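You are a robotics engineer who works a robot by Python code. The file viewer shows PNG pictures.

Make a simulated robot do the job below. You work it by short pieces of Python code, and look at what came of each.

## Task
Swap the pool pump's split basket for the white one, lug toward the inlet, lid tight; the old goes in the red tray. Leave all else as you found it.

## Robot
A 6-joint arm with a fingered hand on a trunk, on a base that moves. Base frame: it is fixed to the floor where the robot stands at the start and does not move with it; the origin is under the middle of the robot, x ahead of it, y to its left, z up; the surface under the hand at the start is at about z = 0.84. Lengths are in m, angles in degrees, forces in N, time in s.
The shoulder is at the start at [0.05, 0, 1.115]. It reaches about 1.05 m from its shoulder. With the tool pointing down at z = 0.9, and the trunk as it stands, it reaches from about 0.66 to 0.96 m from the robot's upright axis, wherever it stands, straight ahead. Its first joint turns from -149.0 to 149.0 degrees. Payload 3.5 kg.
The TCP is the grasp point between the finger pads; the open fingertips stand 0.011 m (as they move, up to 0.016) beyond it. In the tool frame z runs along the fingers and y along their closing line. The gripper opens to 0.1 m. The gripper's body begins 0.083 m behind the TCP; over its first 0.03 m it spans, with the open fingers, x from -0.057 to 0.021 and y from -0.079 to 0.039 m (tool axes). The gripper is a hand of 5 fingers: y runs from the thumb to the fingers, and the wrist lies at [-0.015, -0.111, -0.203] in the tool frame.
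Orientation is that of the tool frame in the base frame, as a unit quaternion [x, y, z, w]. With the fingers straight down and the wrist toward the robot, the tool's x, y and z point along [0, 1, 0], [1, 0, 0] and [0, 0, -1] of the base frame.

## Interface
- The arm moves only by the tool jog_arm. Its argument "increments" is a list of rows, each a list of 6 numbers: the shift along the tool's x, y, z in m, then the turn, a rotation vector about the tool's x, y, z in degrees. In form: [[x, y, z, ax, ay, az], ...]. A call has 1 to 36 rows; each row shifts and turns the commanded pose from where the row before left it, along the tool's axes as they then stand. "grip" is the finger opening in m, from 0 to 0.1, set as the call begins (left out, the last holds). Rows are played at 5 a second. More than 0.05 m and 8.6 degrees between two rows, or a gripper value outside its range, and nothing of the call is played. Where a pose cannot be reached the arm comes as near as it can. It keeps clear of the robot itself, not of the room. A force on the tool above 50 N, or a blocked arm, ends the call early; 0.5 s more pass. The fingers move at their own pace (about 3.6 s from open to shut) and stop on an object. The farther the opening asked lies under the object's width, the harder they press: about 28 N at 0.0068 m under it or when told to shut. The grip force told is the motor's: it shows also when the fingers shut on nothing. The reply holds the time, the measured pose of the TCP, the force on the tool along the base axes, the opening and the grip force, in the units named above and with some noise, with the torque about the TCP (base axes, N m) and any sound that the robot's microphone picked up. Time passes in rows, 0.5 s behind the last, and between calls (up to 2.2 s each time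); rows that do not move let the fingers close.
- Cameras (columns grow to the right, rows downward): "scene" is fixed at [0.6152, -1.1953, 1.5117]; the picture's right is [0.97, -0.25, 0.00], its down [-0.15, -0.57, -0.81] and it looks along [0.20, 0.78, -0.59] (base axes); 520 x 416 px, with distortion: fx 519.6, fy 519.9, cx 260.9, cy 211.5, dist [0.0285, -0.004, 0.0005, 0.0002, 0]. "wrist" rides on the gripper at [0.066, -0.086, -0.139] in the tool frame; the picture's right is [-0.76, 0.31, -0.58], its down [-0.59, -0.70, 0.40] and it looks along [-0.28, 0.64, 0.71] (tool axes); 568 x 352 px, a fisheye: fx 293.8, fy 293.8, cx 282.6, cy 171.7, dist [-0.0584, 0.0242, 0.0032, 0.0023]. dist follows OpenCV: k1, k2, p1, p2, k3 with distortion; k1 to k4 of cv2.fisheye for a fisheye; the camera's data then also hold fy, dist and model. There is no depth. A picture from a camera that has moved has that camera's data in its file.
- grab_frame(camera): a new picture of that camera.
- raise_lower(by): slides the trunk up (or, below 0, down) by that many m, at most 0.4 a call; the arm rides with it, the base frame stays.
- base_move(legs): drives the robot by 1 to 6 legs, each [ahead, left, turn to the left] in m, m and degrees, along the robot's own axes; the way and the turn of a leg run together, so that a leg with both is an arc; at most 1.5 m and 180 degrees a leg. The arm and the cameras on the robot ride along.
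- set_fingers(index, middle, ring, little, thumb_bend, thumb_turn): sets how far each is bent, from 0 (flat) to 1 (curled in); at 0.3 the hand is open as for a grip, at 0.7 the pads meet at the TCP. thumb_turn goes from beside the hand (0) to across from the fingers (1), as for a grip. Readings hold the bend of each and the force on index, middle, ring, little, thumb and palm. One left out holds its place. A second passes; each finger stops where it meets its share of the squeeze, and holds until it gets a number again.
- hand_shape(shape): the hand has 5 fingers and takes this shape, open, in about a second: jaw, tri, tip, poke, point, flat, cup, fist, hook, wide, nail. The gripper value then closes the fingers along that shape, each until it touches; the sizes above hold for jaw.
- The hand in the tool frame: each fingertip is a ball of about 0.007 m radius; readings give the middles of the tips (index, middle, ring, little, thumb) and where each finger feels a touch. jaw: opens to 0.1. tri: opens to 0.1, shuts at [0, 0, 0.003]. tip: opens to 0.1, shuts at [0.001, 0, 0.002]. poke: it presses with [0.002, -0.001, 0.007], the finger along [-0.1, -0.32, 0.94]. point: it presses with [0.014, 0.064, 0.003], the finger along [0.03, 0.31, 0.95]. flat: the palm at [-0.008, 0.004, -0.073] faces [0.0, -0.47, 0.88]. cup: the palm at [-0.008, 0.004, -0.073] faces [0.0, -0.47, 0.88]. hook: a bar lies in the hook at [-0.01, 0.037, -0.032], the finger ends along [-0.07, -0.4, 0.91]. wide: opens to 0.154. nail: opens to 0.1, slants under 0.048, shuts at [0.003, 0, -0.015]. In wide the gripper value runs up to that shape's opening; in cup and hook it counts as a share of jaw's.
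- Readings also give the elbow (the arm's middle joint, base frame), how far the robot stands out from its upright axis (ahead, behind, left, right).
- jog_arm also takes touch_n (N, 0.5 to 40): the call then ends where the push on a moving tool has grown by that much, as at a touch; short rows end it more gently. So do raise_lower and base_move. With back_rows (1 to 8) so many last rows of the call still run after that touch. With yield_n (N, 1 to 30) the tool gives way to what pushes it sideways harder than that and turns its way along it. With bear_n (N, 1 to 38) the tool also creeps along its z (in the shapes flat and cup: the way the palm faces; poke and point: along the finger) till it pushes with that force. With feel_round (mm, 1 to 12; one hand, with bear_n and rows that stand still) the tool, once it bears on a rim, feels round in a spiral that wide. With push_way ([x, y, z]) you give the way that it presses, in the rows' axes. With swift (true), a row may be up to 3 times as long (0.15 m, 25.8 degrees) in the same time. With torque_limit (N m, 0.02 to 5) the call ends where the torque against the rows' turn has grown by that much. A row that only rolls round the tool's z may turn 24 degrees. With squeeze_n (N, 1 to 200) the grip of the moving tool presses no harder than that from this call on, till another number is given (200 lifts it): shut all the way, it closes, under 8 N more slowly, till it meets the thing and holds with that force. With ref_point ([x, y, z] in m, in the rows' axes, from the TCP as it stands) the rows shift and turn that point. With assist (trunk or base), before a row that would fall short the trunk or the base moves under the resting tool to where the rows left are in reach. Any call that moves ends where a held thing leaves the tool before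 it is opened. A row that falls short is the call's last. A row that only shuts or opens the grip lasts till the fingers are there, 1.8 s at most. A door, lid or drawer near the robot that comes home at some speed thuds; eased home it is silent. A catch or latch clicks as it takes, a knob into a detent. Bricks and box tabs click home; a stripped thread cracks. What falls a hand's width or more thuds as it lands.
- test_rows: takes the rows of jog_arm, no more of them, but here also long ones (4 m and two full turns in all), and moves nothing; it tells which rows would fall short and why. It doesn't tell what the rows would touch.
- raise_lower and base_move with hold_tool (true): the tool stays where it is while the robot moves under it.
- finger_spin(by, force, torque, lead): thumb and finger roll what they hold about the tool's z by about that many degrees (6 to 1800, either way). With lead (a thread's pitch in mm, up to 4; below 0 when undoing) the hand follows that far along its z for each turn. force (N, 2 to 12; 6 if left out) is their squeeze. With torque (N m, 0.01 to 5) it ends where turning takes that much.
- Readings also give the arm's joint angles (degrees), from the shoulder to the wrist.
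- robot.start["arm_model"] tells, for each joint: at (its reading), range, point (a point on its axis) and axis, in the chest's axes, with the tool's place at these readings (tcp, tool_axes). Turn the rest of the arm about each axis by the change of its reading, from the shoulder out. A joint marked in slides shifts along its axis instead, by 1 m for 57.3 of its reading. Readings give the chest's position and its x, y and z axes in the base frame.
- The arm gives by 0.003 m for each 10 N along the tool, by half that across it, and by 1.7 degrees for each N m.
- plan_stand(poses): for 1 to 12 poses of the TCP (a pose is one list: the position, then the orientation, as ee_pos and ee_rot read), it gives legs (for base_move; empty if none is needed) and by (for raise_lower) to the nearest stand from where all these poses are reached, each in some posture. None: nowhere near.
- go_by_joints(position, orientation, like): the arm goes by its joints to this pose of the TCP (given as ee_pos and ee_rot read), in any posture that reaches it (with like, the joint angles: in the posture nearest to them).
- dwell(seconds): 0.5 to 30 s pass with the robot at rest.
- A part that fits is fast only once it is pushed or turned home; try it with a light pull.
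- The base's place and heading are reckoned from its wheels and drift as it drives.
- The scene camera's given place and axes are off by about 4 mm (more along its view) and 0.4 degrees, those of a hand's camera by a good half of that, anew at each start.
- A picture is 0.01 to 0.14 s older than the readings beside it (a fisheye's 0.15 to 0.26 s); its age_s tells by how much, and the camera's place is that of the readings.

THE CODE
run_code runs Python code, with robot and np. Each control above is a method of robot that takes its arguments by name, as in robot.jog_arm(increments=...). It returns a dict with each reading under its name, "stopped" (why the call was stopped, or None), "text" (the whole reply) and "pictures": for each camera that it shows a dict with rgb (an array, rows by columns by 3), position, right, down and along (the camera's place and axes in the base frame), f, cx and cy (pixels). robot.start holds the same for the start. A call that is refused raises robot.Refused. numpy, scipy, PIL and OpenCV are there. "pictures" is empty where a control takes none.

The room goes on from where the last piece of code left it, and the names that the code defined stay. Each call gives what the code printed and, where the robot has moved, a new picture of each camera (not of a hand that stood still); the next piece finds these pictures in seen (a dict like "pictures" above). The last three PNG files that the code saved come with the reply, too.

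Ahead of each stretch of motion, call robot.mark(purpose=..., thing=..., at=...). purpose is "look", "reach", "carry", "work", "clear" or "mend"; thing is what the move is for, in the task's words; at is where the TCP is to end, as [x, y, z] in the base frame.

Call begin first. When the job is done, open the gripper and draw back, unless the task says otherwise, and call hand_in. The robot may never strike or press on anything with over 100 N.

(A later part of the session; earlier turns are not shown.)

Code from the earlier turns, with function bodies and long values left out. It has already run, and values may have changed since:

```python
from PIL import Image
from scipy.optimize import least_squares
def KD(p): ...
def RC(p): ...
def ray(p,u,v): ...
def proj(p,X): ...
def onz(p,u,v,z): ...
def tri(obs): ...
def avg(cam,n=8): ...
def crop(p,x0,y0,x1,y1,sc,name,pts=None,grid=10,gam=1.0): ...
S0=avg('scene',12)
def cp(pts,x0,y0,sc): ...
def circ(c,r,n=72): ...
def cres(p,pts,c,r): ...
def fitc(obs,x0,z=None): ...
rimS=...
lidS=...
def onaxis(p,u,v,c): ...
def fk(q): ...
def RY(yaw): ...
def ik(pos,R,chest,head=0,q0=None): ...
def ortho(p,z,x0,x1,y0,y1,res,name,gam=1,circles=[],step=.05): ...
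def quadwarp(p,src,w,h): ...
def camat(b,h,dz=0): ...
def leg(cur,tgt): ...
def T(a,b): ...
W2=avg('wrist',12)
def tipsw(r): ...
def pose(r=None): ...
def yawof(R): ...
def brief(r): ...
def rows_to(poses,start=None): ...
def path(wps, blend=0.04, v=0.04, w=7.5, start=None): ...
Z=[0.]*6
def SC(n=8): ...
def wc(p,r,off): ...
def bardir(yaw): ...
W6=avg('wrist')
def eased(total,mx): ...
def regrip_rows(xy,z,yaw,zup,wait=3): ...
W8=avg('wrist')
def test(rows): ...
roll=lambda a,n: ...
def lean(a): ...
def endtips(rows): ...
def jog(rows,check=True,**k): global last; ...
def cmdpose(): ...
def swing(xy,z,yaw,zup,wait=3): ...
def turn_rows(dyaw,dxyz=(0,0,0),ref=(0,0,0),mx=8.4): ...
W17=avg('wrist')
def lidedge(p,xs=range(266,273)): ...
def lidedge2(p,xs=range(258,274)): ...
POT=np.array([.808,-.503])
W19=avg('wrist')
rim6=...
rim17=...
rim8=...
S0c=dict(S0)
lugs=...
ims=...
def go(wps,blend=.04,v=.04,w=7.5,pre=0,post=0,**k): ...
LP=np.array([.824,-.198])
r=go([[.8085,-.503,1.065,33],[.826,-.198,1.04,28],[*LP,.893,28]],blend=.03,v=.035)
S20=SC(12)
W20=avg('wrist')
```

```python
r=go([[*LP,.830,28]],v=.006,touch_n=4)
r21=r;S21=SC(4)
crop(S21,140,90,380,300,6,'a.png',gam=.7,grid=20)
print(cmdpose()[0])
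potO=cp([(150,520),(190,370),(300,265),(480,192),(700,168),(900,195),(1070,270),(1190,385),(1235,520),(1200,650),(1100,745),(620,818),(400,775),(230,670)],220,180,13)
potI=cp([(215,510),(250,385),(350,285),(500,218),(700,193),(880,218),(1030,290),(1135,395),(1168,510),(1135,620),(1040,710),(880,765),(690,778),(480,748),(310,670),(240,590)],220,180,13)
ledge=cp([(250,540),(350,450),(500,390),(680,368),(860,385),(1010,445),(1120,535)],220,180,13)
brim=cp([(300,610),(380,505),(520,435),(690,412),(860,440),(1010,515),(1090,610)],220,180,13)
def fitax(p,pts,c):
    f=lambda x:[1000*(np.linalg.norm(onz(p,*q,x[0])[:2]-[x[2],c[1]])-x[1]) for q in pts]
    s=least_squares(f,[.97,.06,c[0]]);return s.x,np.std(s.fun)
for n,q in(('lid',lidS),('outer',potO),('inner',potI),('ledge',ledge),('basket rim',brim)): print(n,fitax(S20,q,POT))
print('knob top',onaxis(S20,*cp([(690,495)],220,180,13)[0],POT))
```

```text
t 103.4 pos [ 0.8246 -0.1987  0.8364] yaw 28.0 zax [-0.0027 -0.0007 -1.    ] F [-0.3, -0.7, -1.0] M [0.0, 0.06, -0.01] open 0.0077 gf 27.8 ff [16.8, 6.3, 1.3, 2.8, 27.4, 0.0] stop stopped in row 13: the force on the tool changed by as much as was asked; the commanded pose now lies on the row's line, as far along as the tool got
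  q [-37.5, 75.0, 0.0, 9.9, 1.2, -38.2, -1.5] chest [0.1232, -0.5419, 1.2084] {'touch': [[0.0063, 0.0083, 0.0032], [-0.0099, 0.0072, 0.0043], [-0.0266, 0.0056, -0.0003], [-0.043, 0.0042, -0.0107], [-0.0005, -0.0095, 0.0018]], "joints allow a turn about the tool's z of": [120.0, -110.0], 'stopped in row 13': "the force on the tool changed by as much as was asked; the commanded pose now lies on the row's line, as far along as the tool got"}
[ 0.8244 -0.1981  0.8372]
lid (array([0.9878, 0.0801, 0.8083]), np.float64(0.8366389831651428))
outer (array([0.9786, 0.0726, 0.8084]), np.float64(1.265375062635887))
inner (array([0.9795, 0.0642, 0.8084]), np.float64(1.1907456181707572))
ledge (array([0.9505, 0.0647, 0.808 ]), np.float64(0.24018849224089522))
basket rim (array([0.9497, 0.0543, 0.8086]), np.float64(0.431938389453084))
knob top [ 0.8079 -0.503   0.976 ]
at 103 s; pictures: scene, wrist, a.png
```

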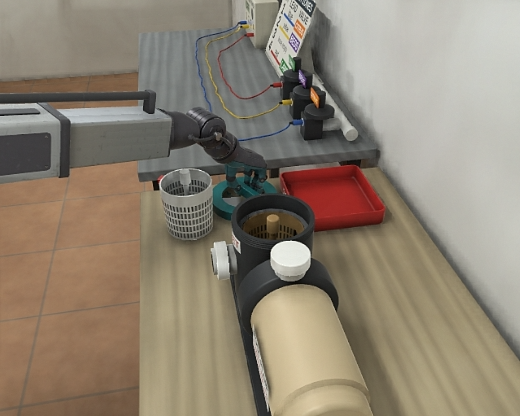

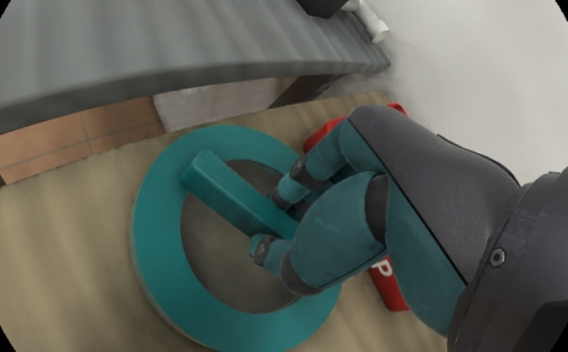

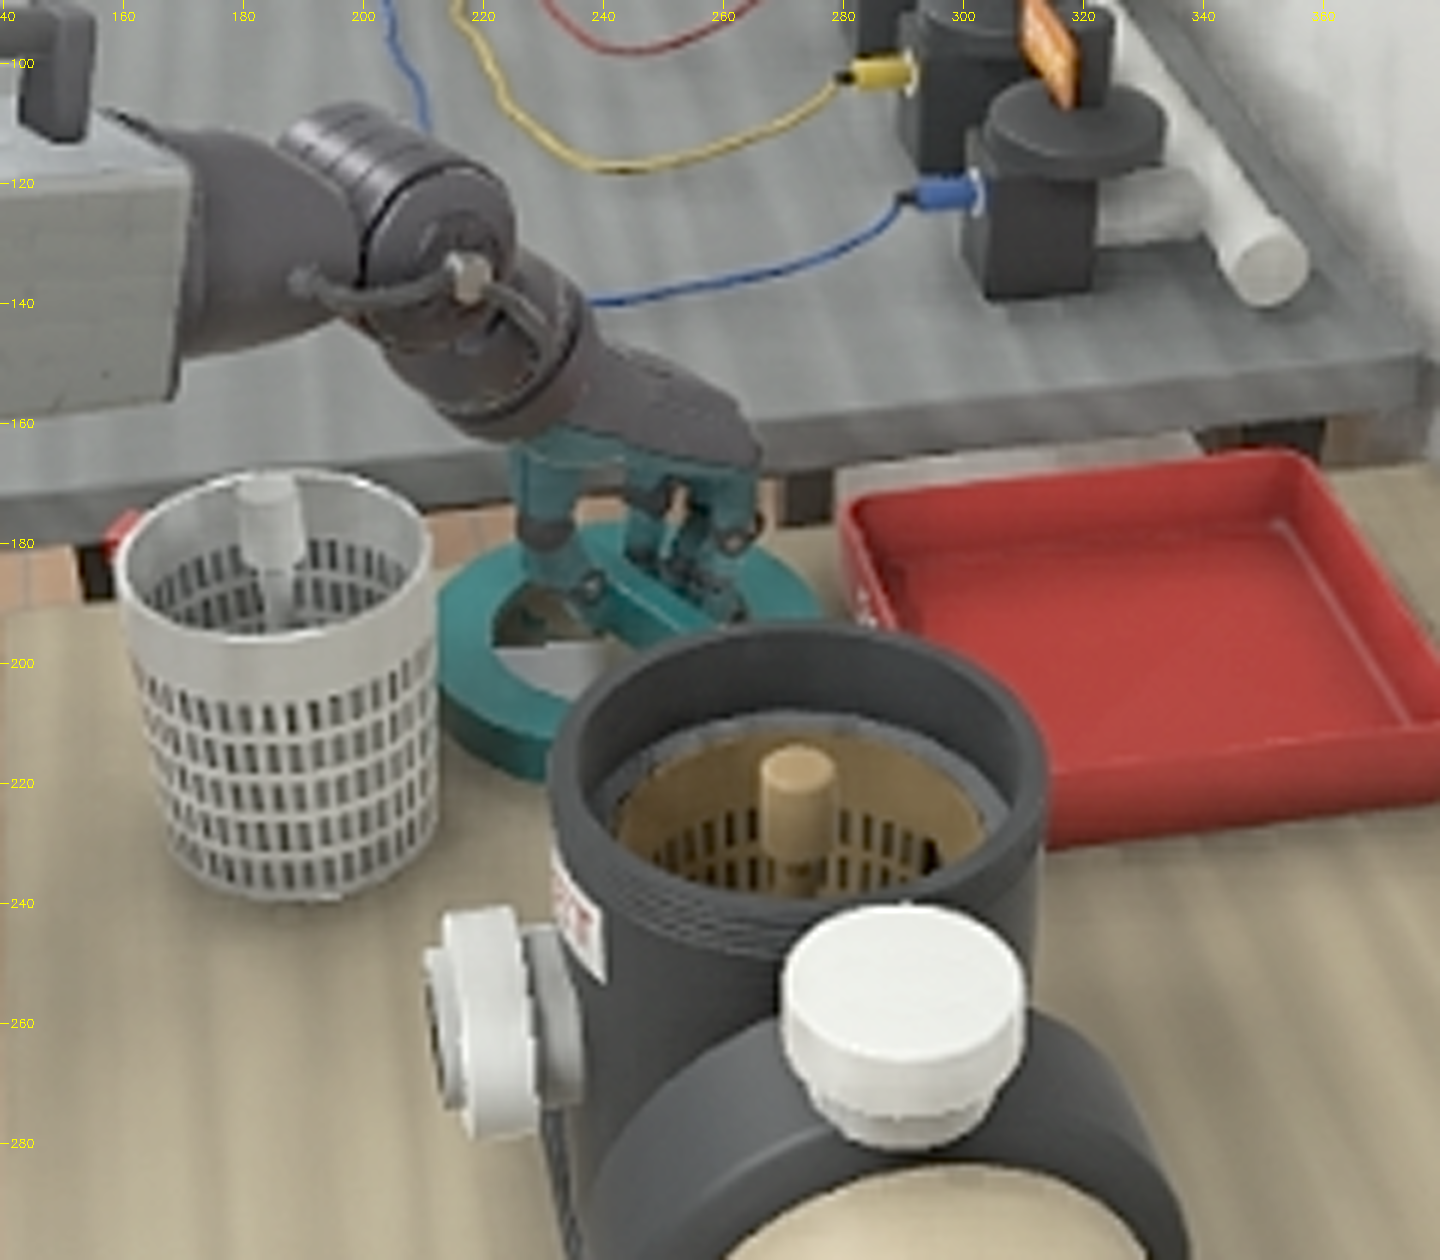

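```python
W21=avg('wrist');LIDPOSE=cmdpose()
robot.mark(purpose='clear',thing='pool pump lid',at=[*map(float,LP),.8365])
r=jog([[0,0,.0006,0,0,0],Z],grip=.046)
POT=np.array([.8082,-.503])
tg=POT+.002*RY(-25)[:2,0]
robot.mark(purpose='reach',thing='split basket',at=[*map(float,tg),.963])
r=go([[*LP,1.0,24],[.815,-.36,1.05,-5],[*tg,1.015,-25]],blend=.07,v=.04)
r22=r;S22=SC();W22=avg('wrist',12)
crop(S22,140,90,380,300,6,'a.png',gam=.7,grid=20)
crop(W22,110,120,350,352,5,'b.png',gam=.6,grid=20,pts=np.r_[proj(W22,circ([*POT,.976],.0105,16)),proj(W22,circ([*POT,.979],.0642))])
ortho(W22,.95,.72,.90,-.59,-.41,.0002,'c.png',gam=.6,circles=[(*POT,.055)],step=.02);
```

```text
t 105.3 pos [ 0.8247 -0.1991  0.8364] yaw 28.0 zax [ 0.  0. -1.] F [-0.4, 0.4, -0.3] M [-0.02, -0.03, 0.0] open 0.0459 gf 0.0 ff [0.1, 0.1, 0.0, 0.0, 0.0, 0.0] stop None
  q [-37.6, 75.0, 0.0, 9.9, 1.0, -38.0, -1.4] chest [0.1231, -0.542, 1.2084] {"joints allow a turn about the tool's z of": [120.0, -110.0]}
t 108.6 pos [ 0.8098 -0.5003  1.014 ] yaw -24.8 zax [ 0.0044  0.0005 -1.    ] F [0.0, 0.6, 0.4] M [-0.01, 0.0, -0.01] open 0.046 gf 0.0 ff [0.0, 0.0, 0.0, 0.1, 0.0, 0.0] stop None
  q [-19.4, 90.9, 0.0, 3.2, -22.4, -60.7, 39.6] chest [0.1234, -0.5415, 1.2082] {"joints allow a turn about the tool's z of": [90.0, -150.0]}
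at 109 s; pictures: scene, wrist, a.png, b.png, c.png
```

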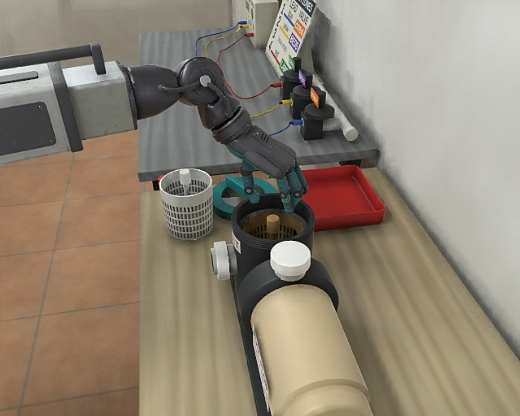

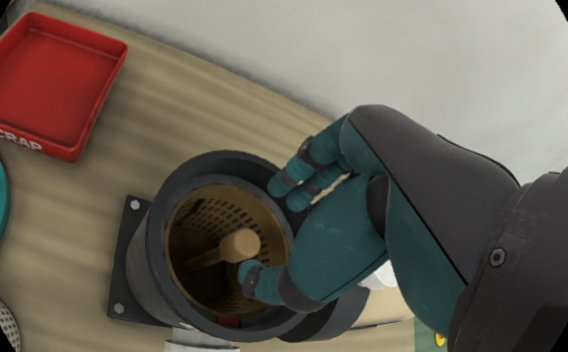

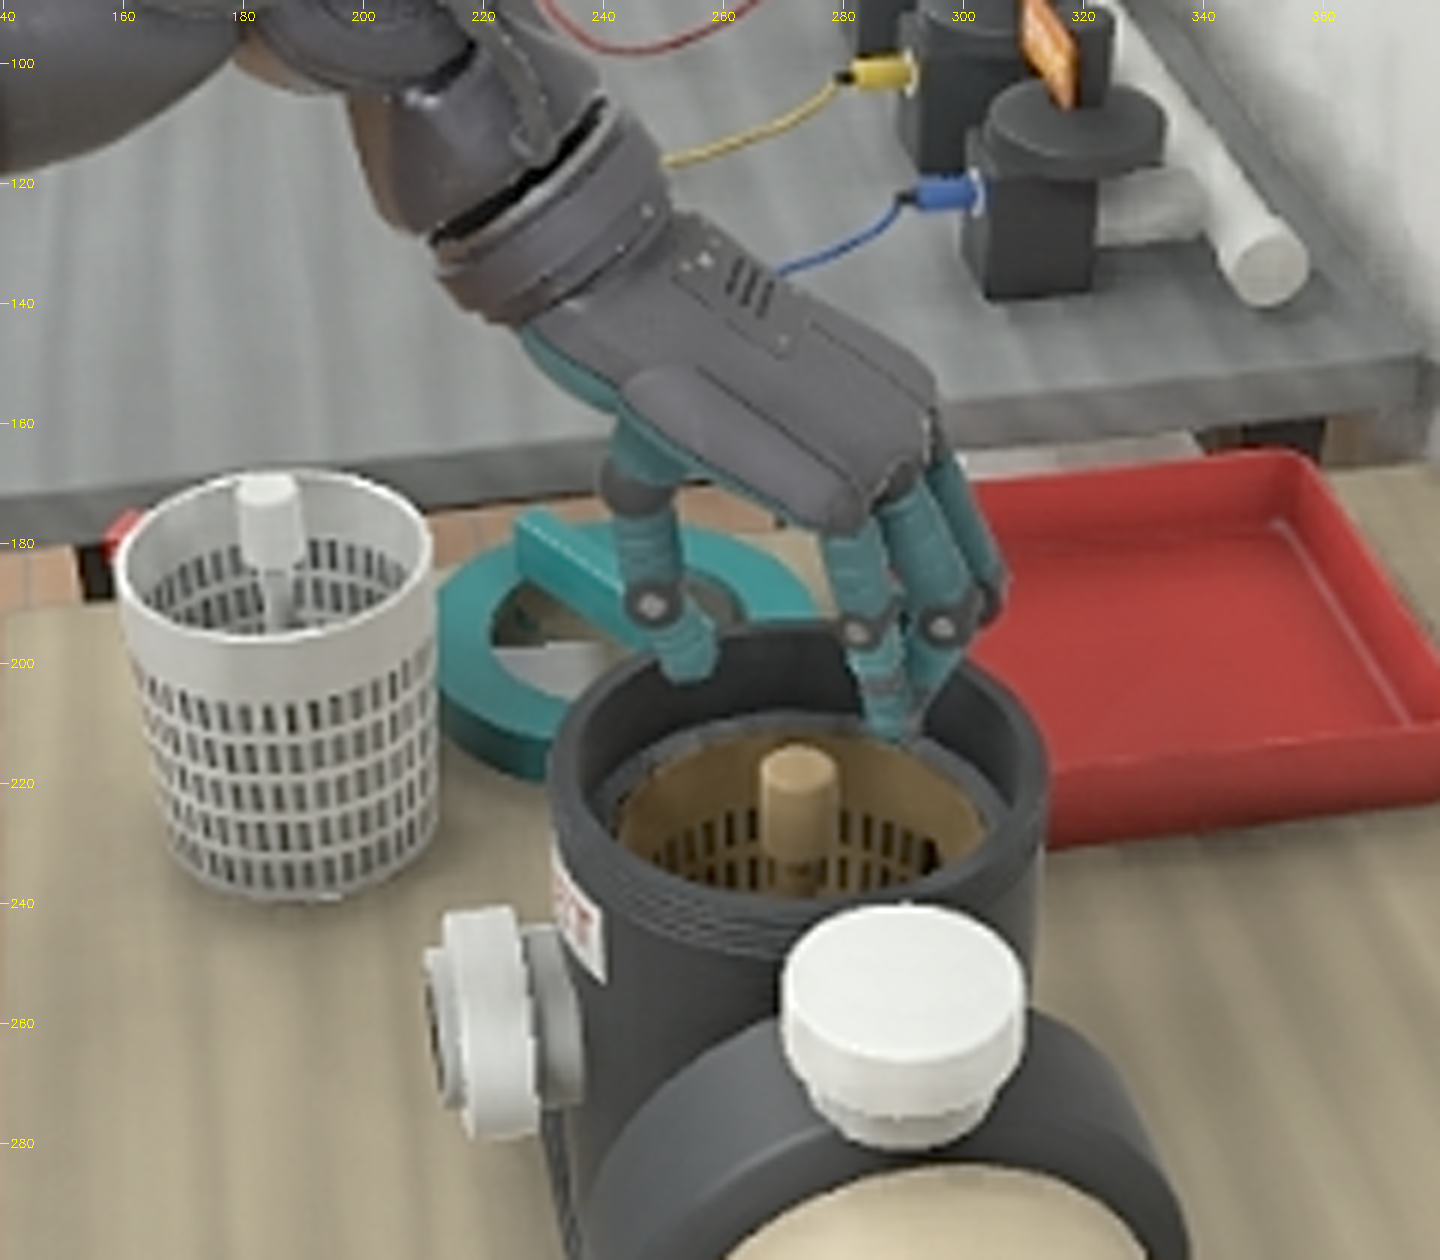

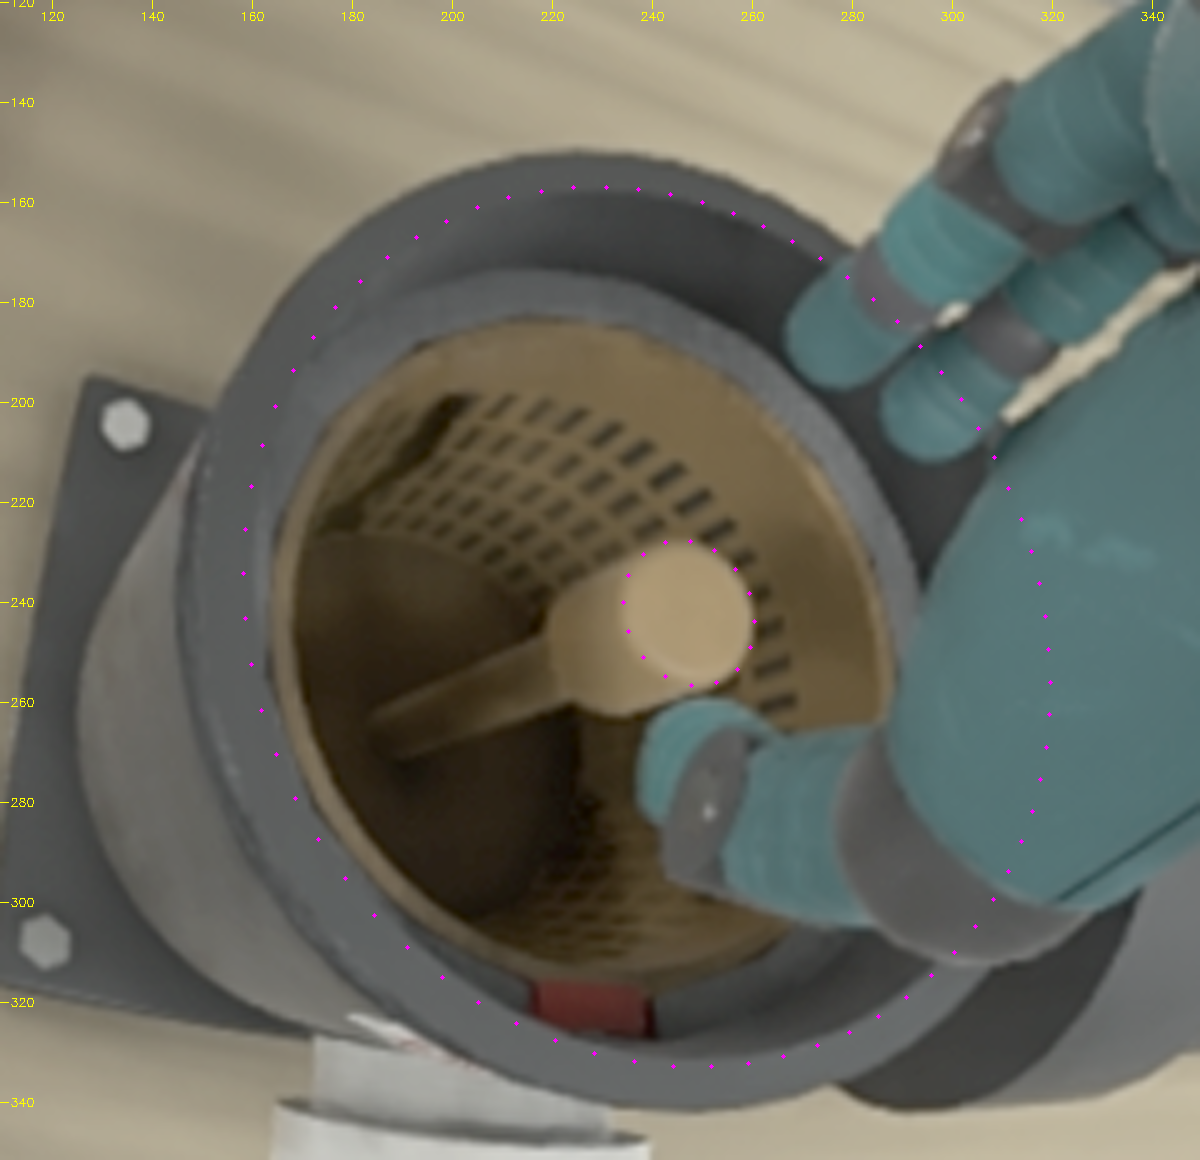

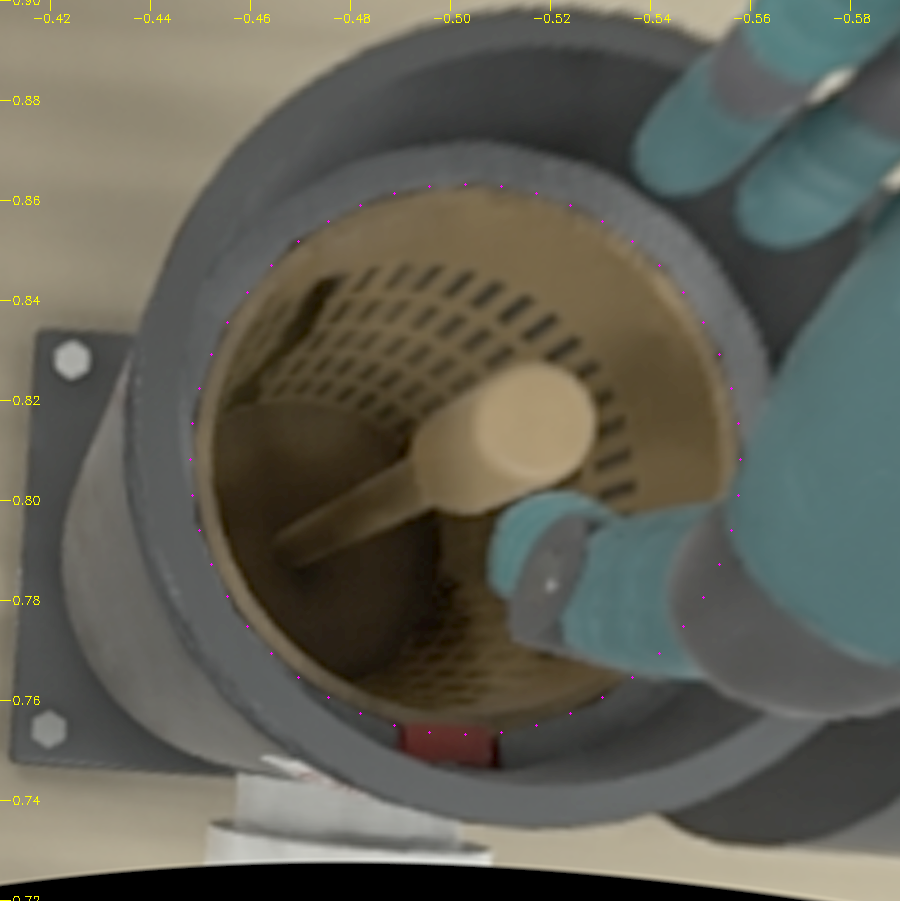

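```python
tg=POT+.002*RY(-25)[:2,0]+.0005*RY(-25)[:2,1]
r=go([[*tg,.966,-25]],v=.008,touch_n=4,grip=.038)
assert r['stopped'] is None
r23a=r;W23a=avg('wrist')
r=jog([Z]*2,grip=0.0,squeeze_n=18);print(r['fingertips'])
r23=r;S23=SC();W23=avg('wrist')
crop(S23,215,160,335,270,10,'a.png',gam=.6)
crop(W23,110,100,370,352,5,'b.png',gam=.6,grid=20)
```

```text
t 111.1 pos [ 0.8109 -0.5026  0.9661] yaw -24.7 zax [ 0.0011 -0.0017 -1.    ] F [-0.9, -0.5, -0.4] M [0.0, 0.0, 0.04] open 0.0399 gf 0.0 ff [0.0, 0.1, 0.0, 0.1, 0.1, 0.0] stop None
  q [-19.3, 85.7, 0.0, 3.3, -23.7, -55.9, 41.9] chest [0.1235, -0.5415, 1.2081] {"joints allow a turn about the tool's z of": [100.0, -160.0]}
t 113.1 pos [ 0.8109 -0.5025  0.9665] yaw -24.7 zax [ 0.0011 -0.0017 -1.    ] F [-0.6, 0.2, 0.4] M [-0.02, -0.01, -0.02] open 0.0138 gf 12.4 ff [5.8, 5.2, 0.1, 0.0, 10.6, 0.0] stop None
  q [-19.3, 85.7, 0.0, 3.3, -23.7, -55.9, 41.9] chest [0.1234, -0.5415, 1.2081] {'mean force': [0.18, 0.01, 0.23], 'touch': [[0.0038, 0.0092, 0.0027], [-0.0085, 0.0093, 0.0041], None, None, [0.0006, -0.0105, 0.0031]], "joints allow a turn about the tool's z of": [100.0, -160.0]}
[[0.0059, 0.0124, 0.0029], [-0.0111, 0.0124, 0.0037], [-0.0263, 0.008, 0.0], [-0.0424, 0.0098, -0.0121], [0.0006, -0.0158, 0.0017]]
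at 113 s; pictures: scene, wrist, a.png, b.png
```

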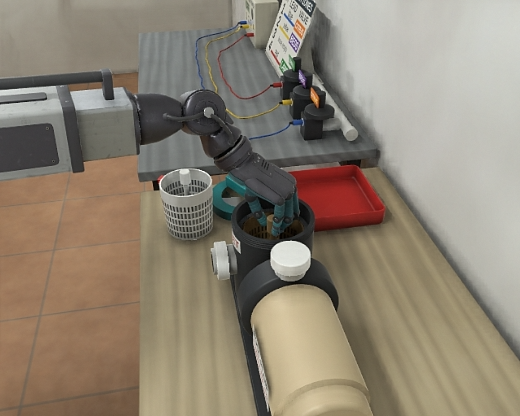

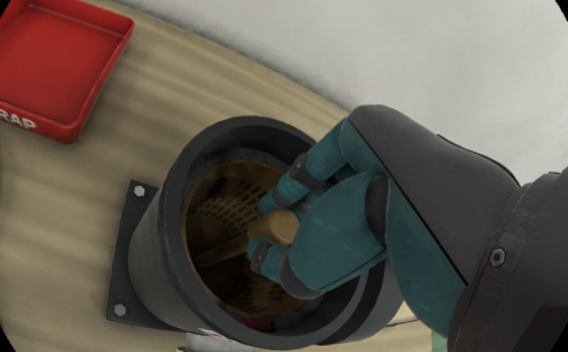

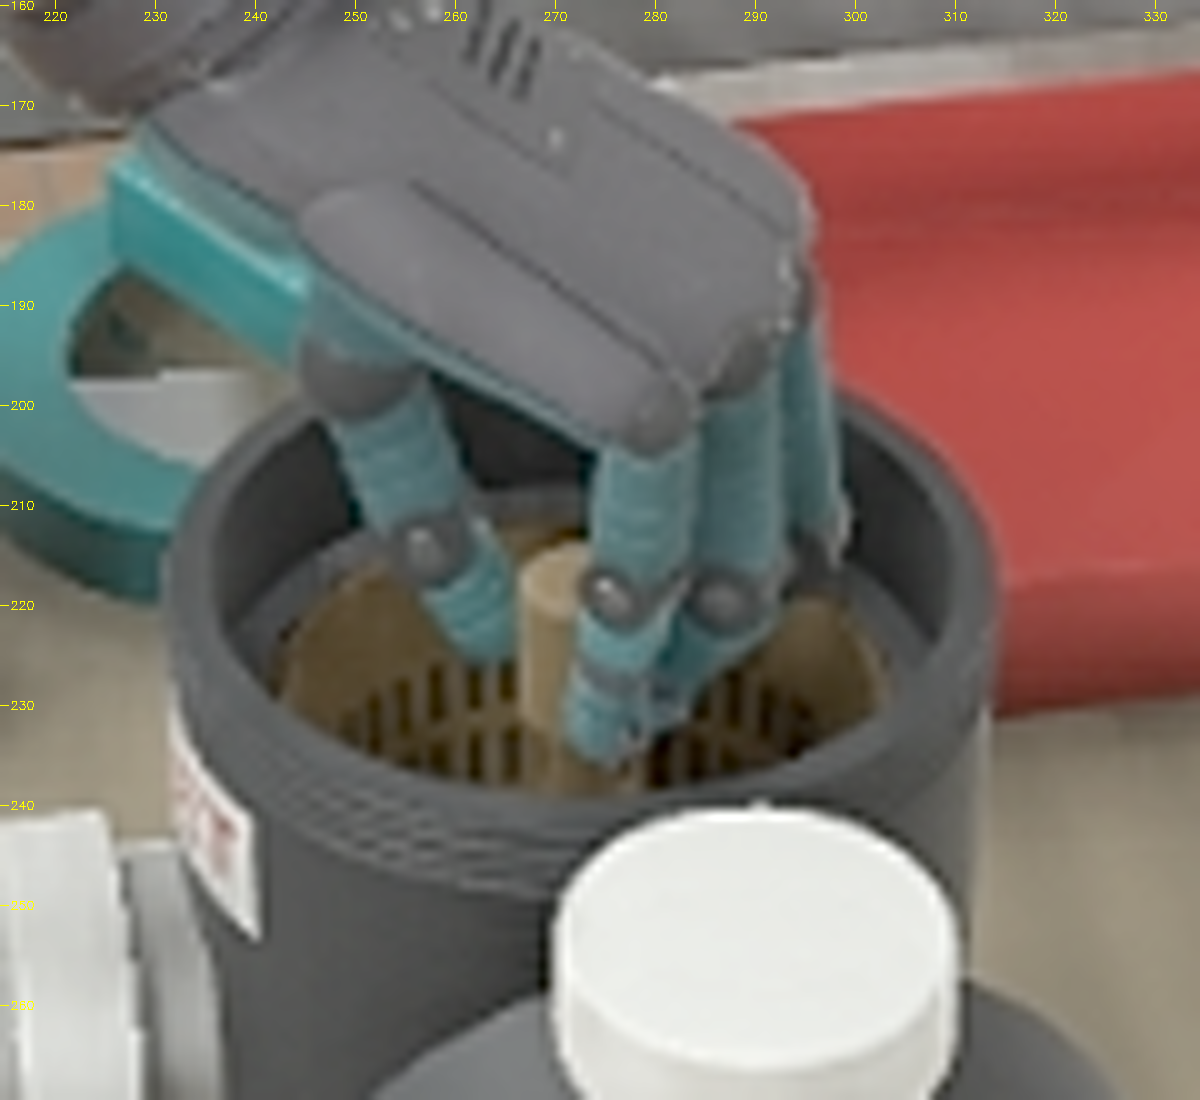

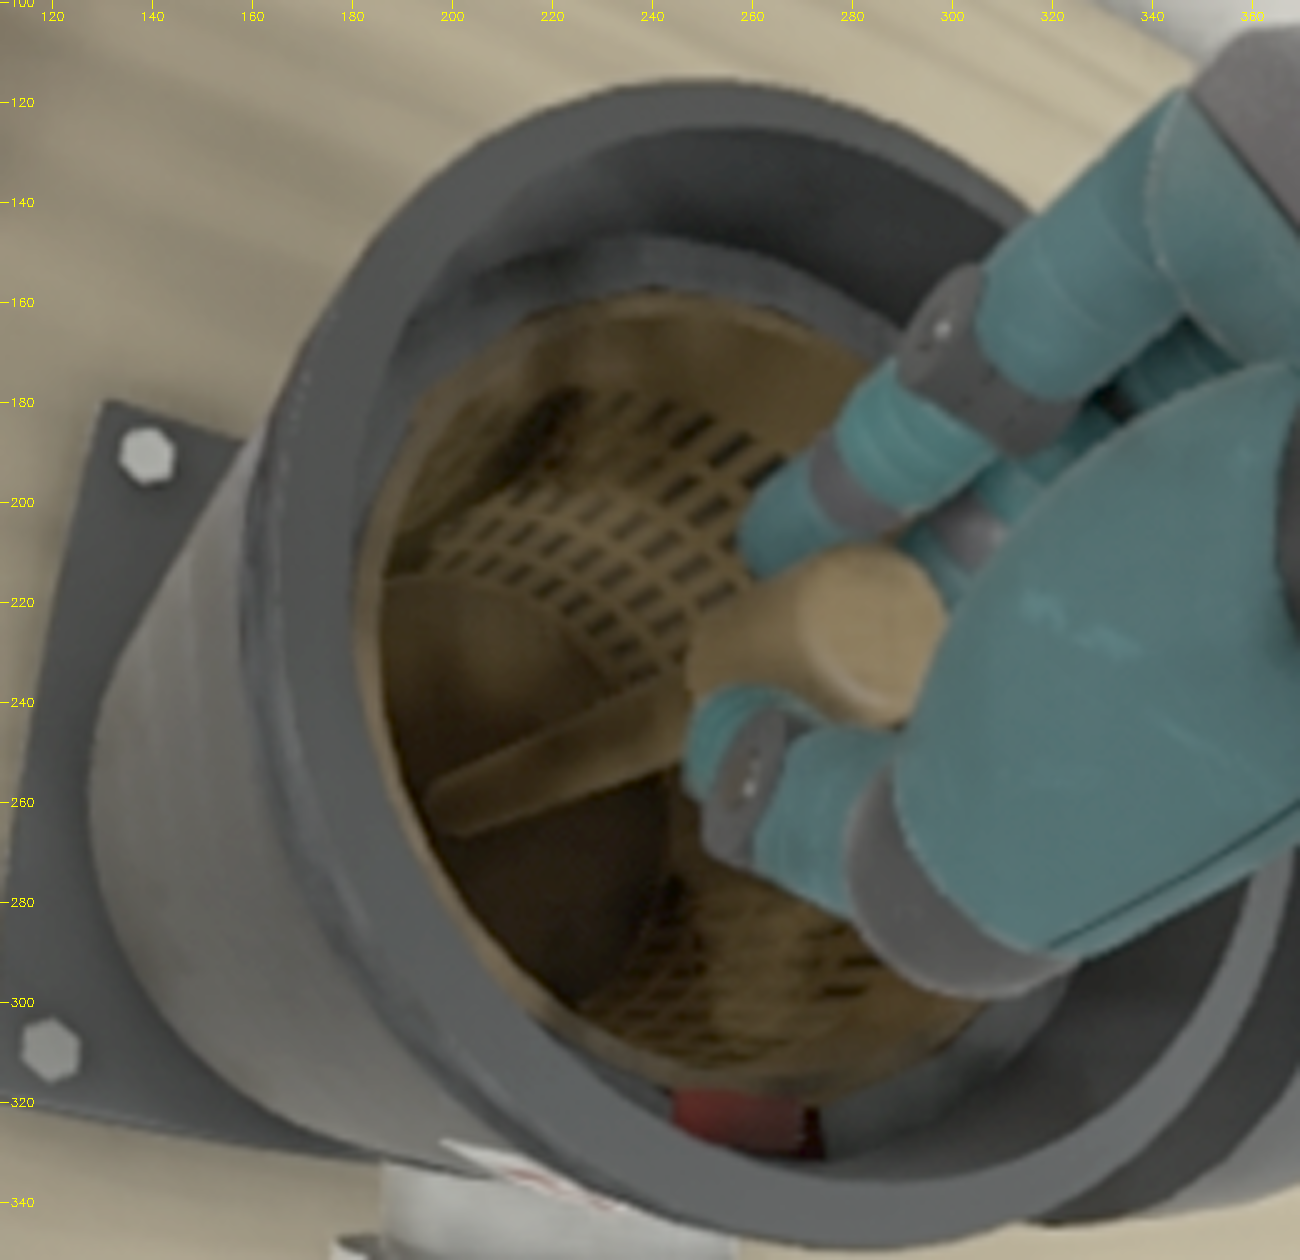

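```python
c0=cmdpose();print(c0[0],yawof(c0[1]))
TR=np.array([1.008,-.258])
ps=path([[*c0[0][:2],1.16,-25],[.96,-.31,1.15,5],[*TR,1.05,12],[*TR,.955,12]],blend=.03,v=.035,start=c0)
print(len(ps),test(rows_to(ps,c0)))
for y in(-16,-25,-35): print(y,test(rows_to(path([[*c0[0][:2],1.16,y]],start=c0),c0)))
print(test(rows_to(path([[*c0[0][:2],1.15,-25],[.683,-.264,1.15,-54],[.683,-.264,.935,-54]],start=c0),c0)))
```

```text
[ 0.8099 -0.5014  0.9658] -24.97120748952378
21 every row is in reach
-16 every row is in reach
-25 every row is in reach
-35 every row is in reach
every row is in reach
at 113 s; pictures: scene, wrist
```

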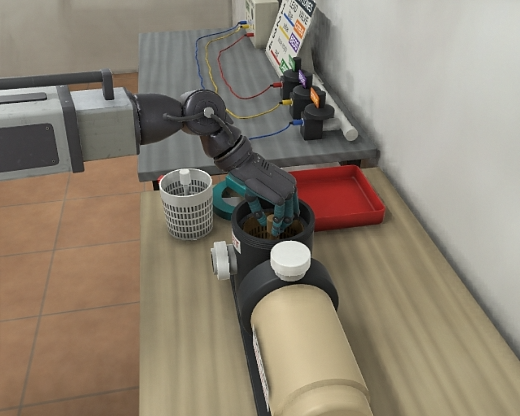

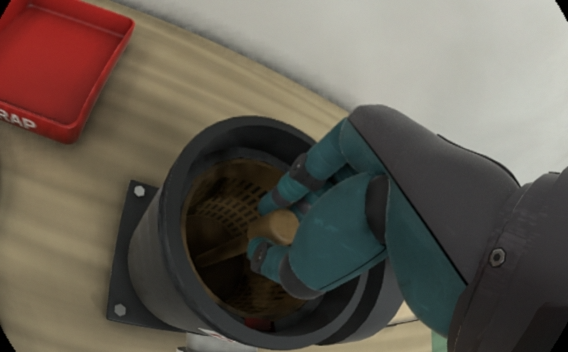

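```python
OLDGRIP=c0
robot.mark(purpose='carry',thing='split basket',at=[*map(float,TR),.94])
r=go([[*c0[0][:2],1.006,-25]],v=.006,touch_n=10);print(r['fingertips'])
r24=r;S24=SC();W24=avg('wrist')
crop(S24,215,160,335,270,10,'a.png',gam=.6)
crop(W24,110,100,370,352,5,'b.png',gam=.6,grid=20)
```

```text
t 115.4 pos [ 0.8096 -0.5012  1.0071] yaw -24.7 zax [ 0.0017  0.0011 -1.    ] F [-0.2, 0.5, -2.0] M [0.0, 0.0, 0.0] open 0.0119 gf 17.5 ff [9.1, 8.2, 0.0, 0.0, 15.8, 0.1] stop None
  q [-19.3, 90.1, 0.0, 3.2, -22.6, -59.9, 39.9] chest [0.1235, -0.5415, 1.2081] {'touch': [[0.0039, 0.0085, 0.0032], [-0.0086, 0.009, 0.0039], None, None, [-0.0003, -0.0102, 0.0018]], "joints allow a turn about the tool's z of": [90.0, -150.0]}
[[0.0059, 0.0124, 0.0029], [-0.0104, 0.0139, 0.0041], [-0.0263, 0.008, 0.0], [-0.0422, 0.0088, -0.0123], [0.0006, -0.0151, 0.0019]]
at 115 s; pictures: scene, wrist, a.png, b.png
```

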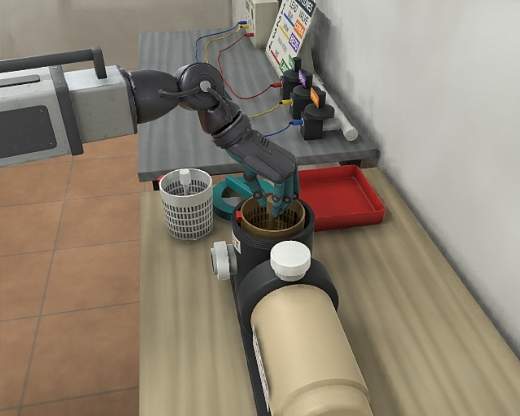

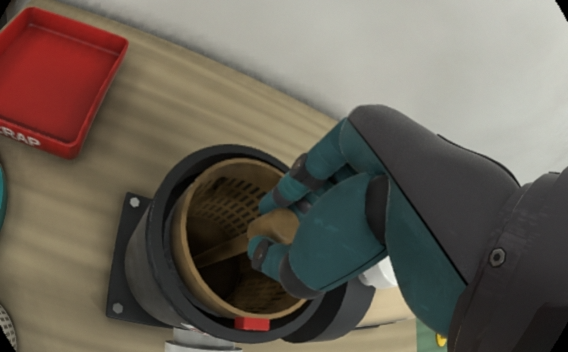

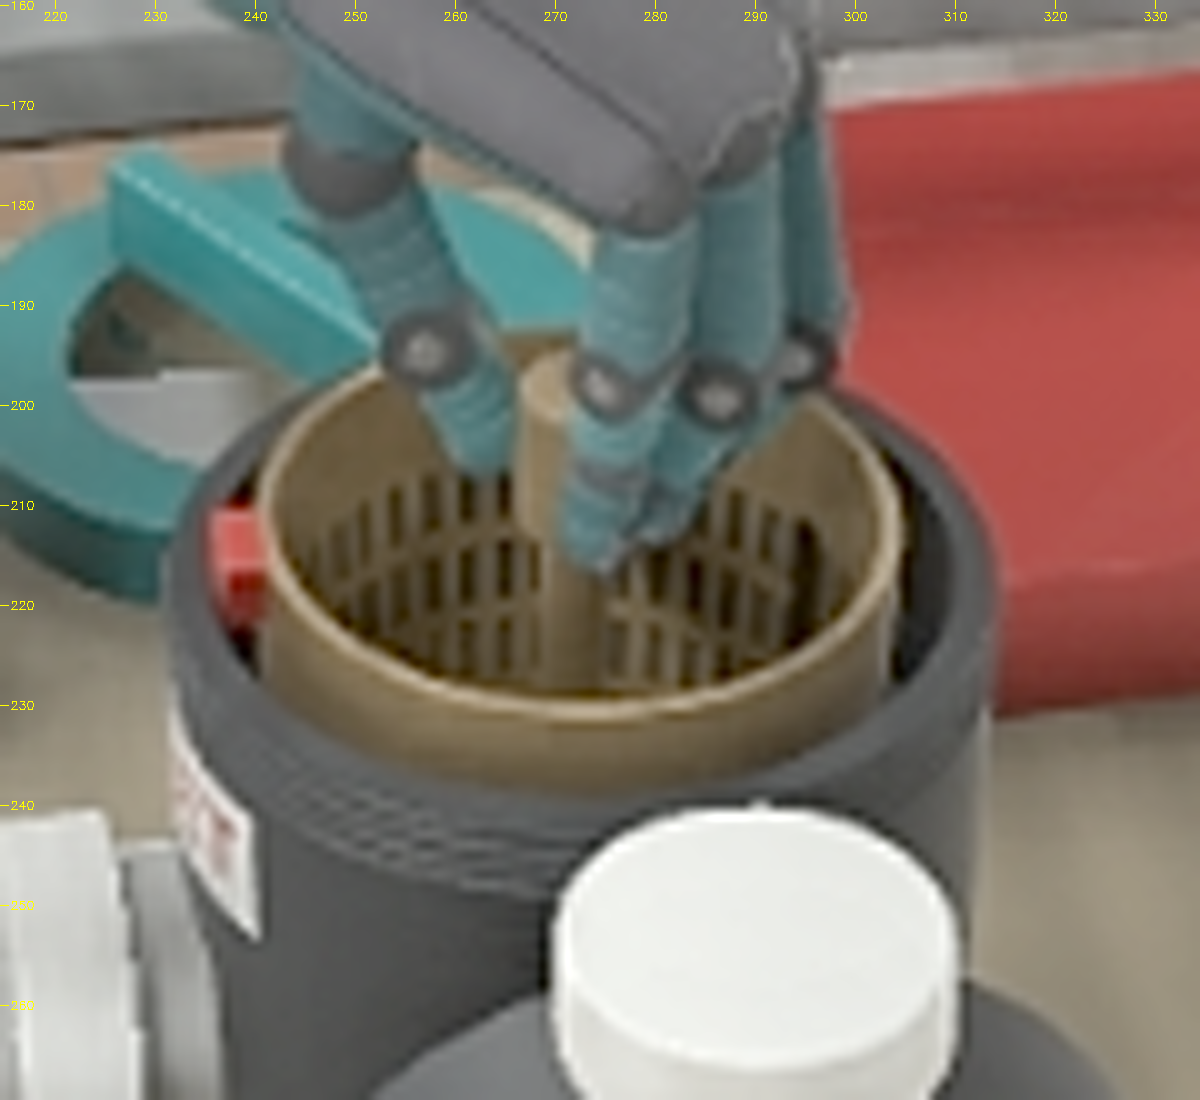

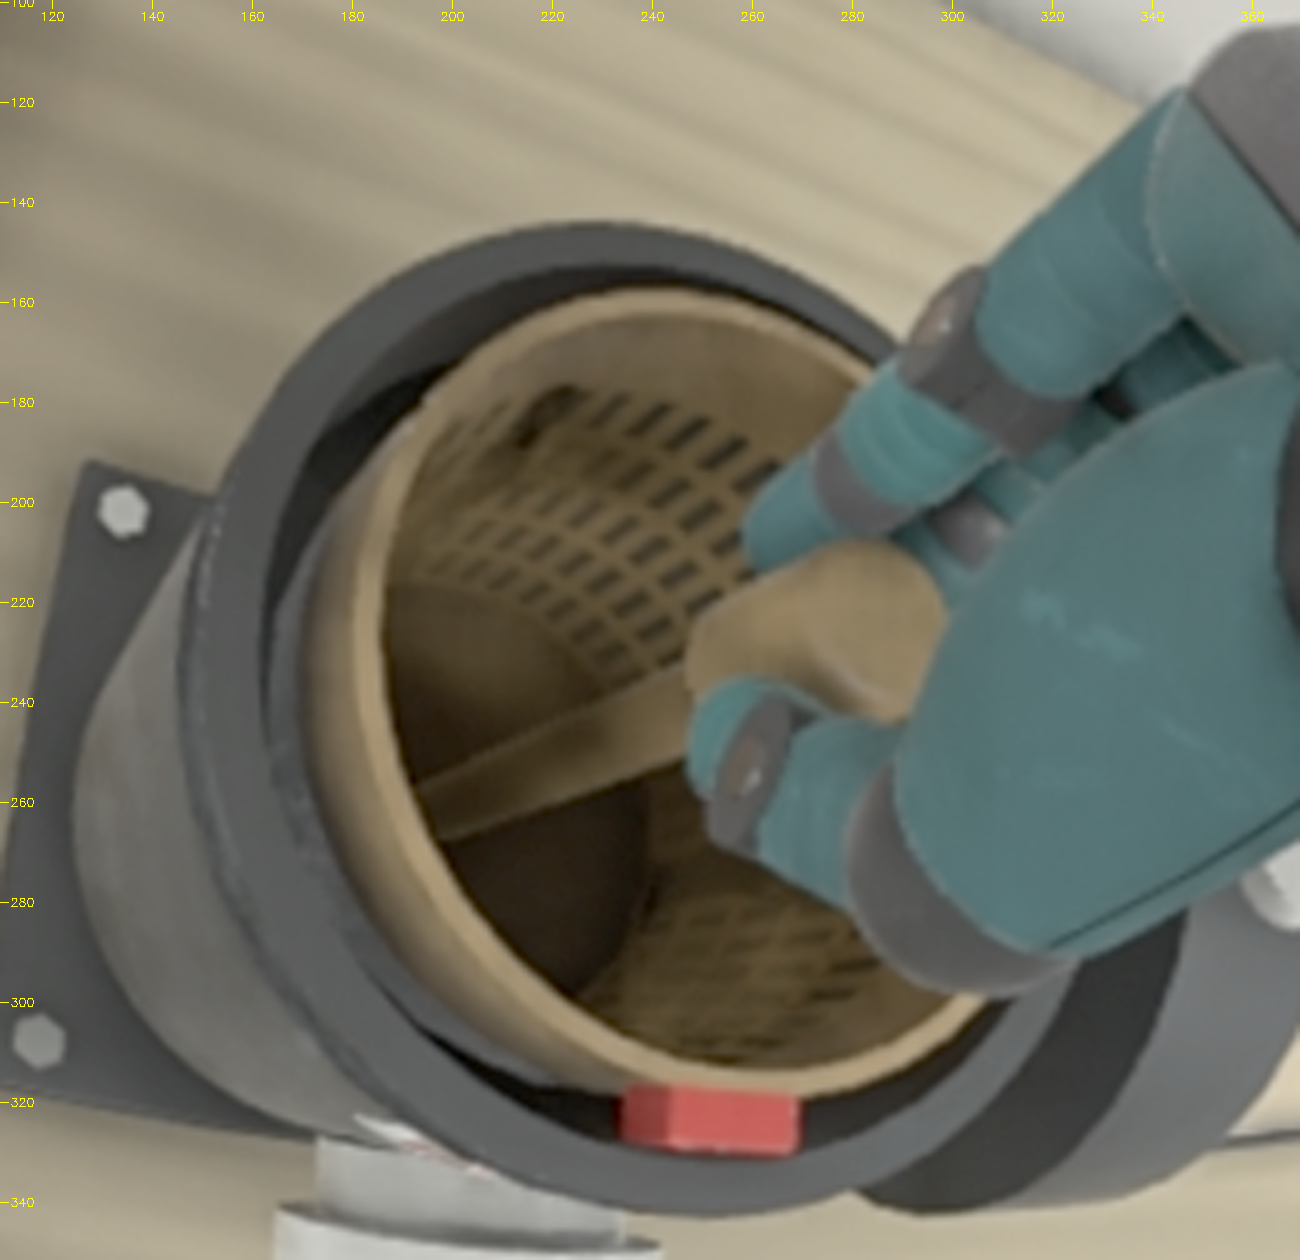

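```python
r=go([[*c0[0][:2],1.155,-25],[.96,-.315,1.145,5],[*TR,1.05,12],[*TR,.96,12]],blend=.03,v=.032)
assert r['stopped'] is None and r['grasp_force']>10
r=go([[*TR,.928,12]],v=.005,touch_n=3)
r25=r;S25=SC(12);W25=avg('wrist')
crop(S25,220,110,400,260,8,'a.png',gam=.6)
```

```text
t 120.7 pos [ 1.0082 -0.2569  0.9619] yaw 12.0 zax [-0.001  -0.0044 -1.    ] F [-0.3, 0.5, -2.6] M [-0.01, 0.02, 0.0] open 0.0121 gf 17.9 ff [8.2, 9.2, 0.1, 0.1, 15.5, 0.1] stop None
  q [-29.8, 86.9, 0.0, 16.9, -5.8, -50.3, 9.6] chest [0.1237, -0.5411, 1.2083] {'touch': [[0.0031, 0.0083, 0.0025], [-0.0086, 0.0092, 0.0047], None, None, [-0.0016, -0.0114, 0.004]], "joints allow a turn about the tool's z of": [40.0, -40.0]}
t 122.8 pos [ 1.0064 -0.2575  0.9408] yaw 12.0 zax [-0.001  -0.0044 -1.    ] F [-0.1, -0.2, 0.0] M [-0.01, -0.01, -0.01] open 0.0123 gf 17.9 ff [8.5, 9.3, 0.1, 0.0, 16.0, 0.0] stop stopped in row 8: the force on the tool changed by as much as was asked; the commanded pose now lies on the row's line, as far along as the tool got
  q [-29.8, 85.2, 0.0, 16.9, -6.0, -48.7, 9.8] chest [0.1236, -0.5411, 1.2083] {'touch': [[0.0039, 0.0089, 0.0027], [-0.0097, 0.0088, 0.0037], None, None, [0.0001, -0.011, 0.0032]], "joints allow a turn about the tool's z of": [40.0, -40.0], 'stopped in row 8': "the force on the tool changed by as much as was asked; the commanded pose now lies on the row's line, as far along as the tool got"}
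at 123 s; pictures: scene, wrist, a.png
```

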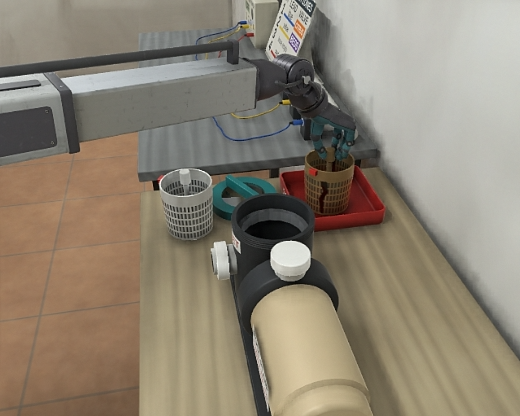

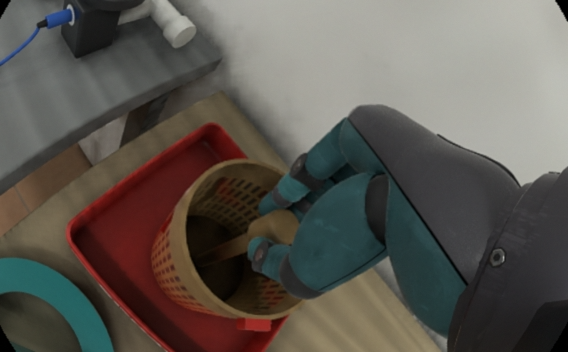

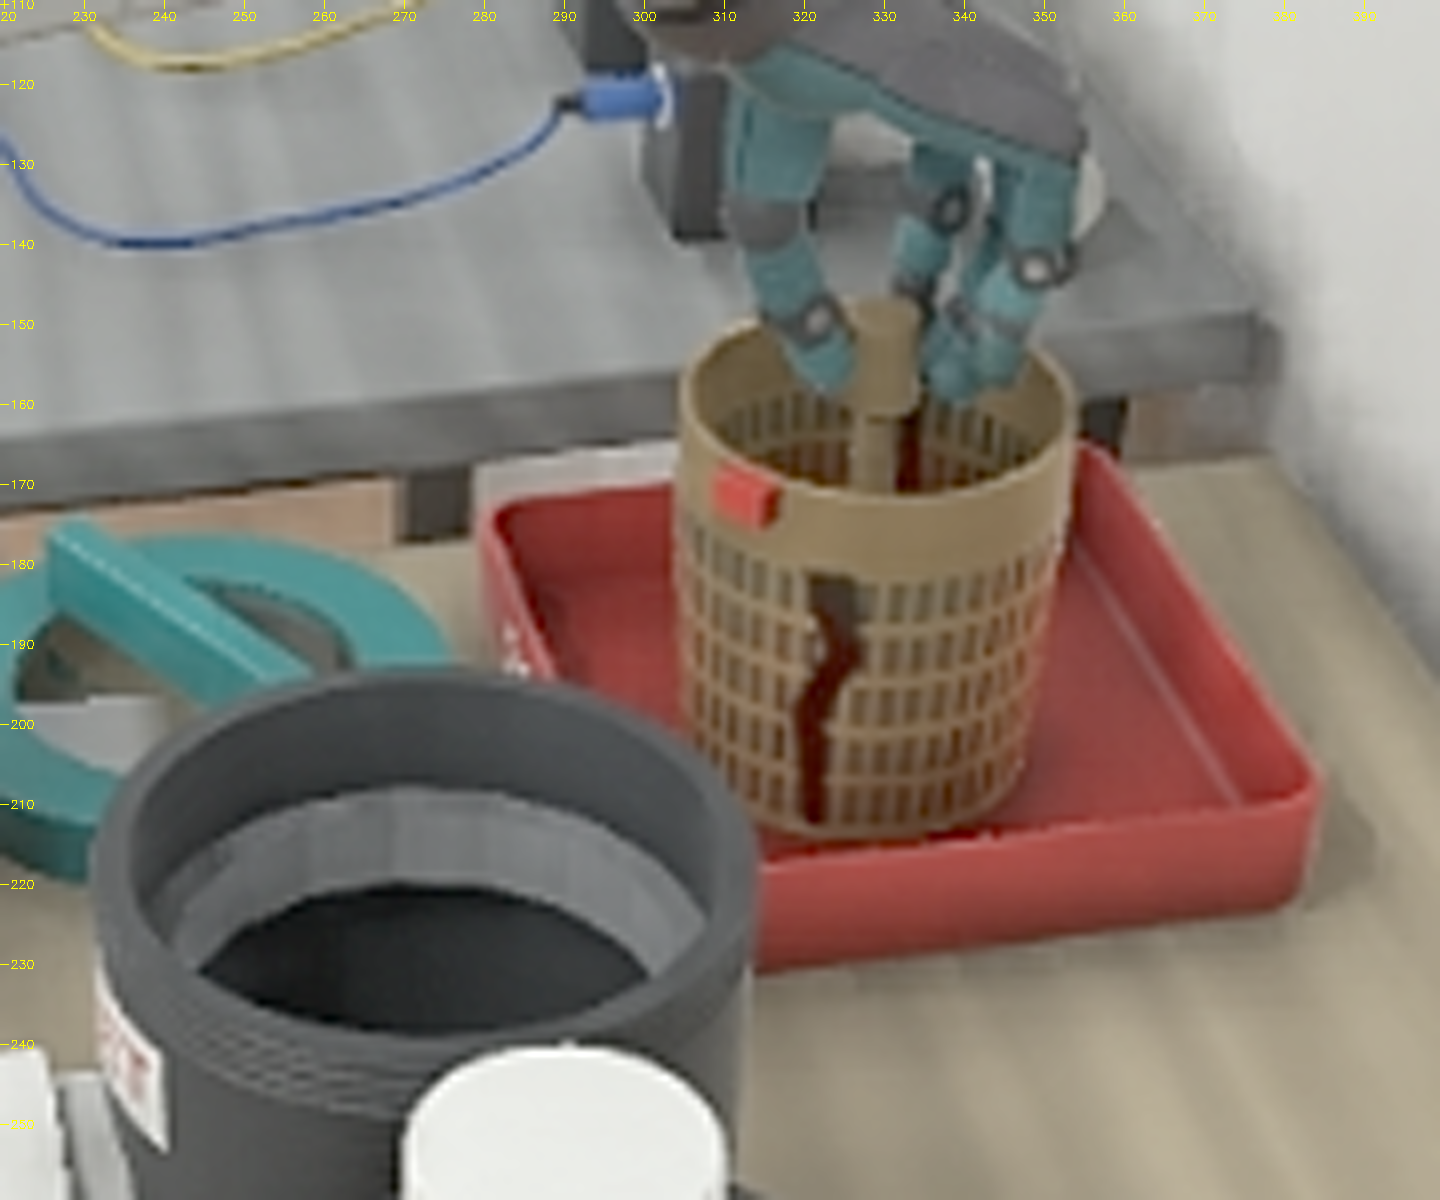

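```python
robot.mark(purpose='clear',thing='split basket',at=[*map(float,TR),.9405])
r=jog([[0,0,.0005,0,0,0],Z],grip=.044)
WB=np.array([.683,-.264]);YW=-54.3
tg=WB+.002*RY(YW)[:2,0]+.0005*RY(YW)[:2,1]
robot.mark(purpose='reach',thing='white basket',at=[*map(float,tg),.937])
r=go([[*TR,1.015,10],[tg[0]+.02,tg[1],1.02,YW+3],[*tg,.985,YW]],blend=.035,v=.04,w=8.2)
r26=r;S26=SC();W26=avg('wrist',12)
crop(S26,140,90,400,260,6,'a.png',gam=.7,grid=20)
crop(W26,110,120,350,352,5,'b.png',gam=1,grid=20,pts=np.r_[proj(W26,circ([*WB,.947],.0105,16)),proj(W26,circ([*WB,.921],.0535))])
ortho(W26,.921,.595,.775,-.354,-.174,.0002,'c.png',gam=1,circles=[(*WB,.055)],step=.02);
```

```text
t 124.3 pos [ 1.0069 -0.2579  0.9397] yaw 12.0 zax [-0.001  -0.0044 -1.    ] F [-0.4, 0.3, -0.8] M [0.02, -0.02, -0.02] open 0.0428 gf 0.1 ff [0.0, 0.0, 0.0, 0.0, 0.0, 0.0] stop None
  q [-29.8, 85.2, 0.0, 16.9, -6.0, -48.6, 9.8] chest [0.1235, -0.5411, 1.2083] {"joints allow a turn about the tool's z of": [40.0, -40.0]}
t 127.4 pos [ 0.6836 -0.2643  0.9846] yaw -54.4 zax [ 0.  0. -1.] F [0.4, -0.2, -0.2] M [0.01, 0.01, -0.02] open 0.0433 gf 0.1 ff [0.0, 0.0, 0.0, 0.0, 0.0, 0.0] stop None
  q [-50.7, 88.0, 0.0, 5.1, -36.8, -91.2, 94.8] chest [0.1227, -0.5415, 1.2084] {"joints allow a turn about the tool's z of": [40.0, -50.0]}
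at 127 s; pictures: scene, wrist, a.png, b.png, c.png
```

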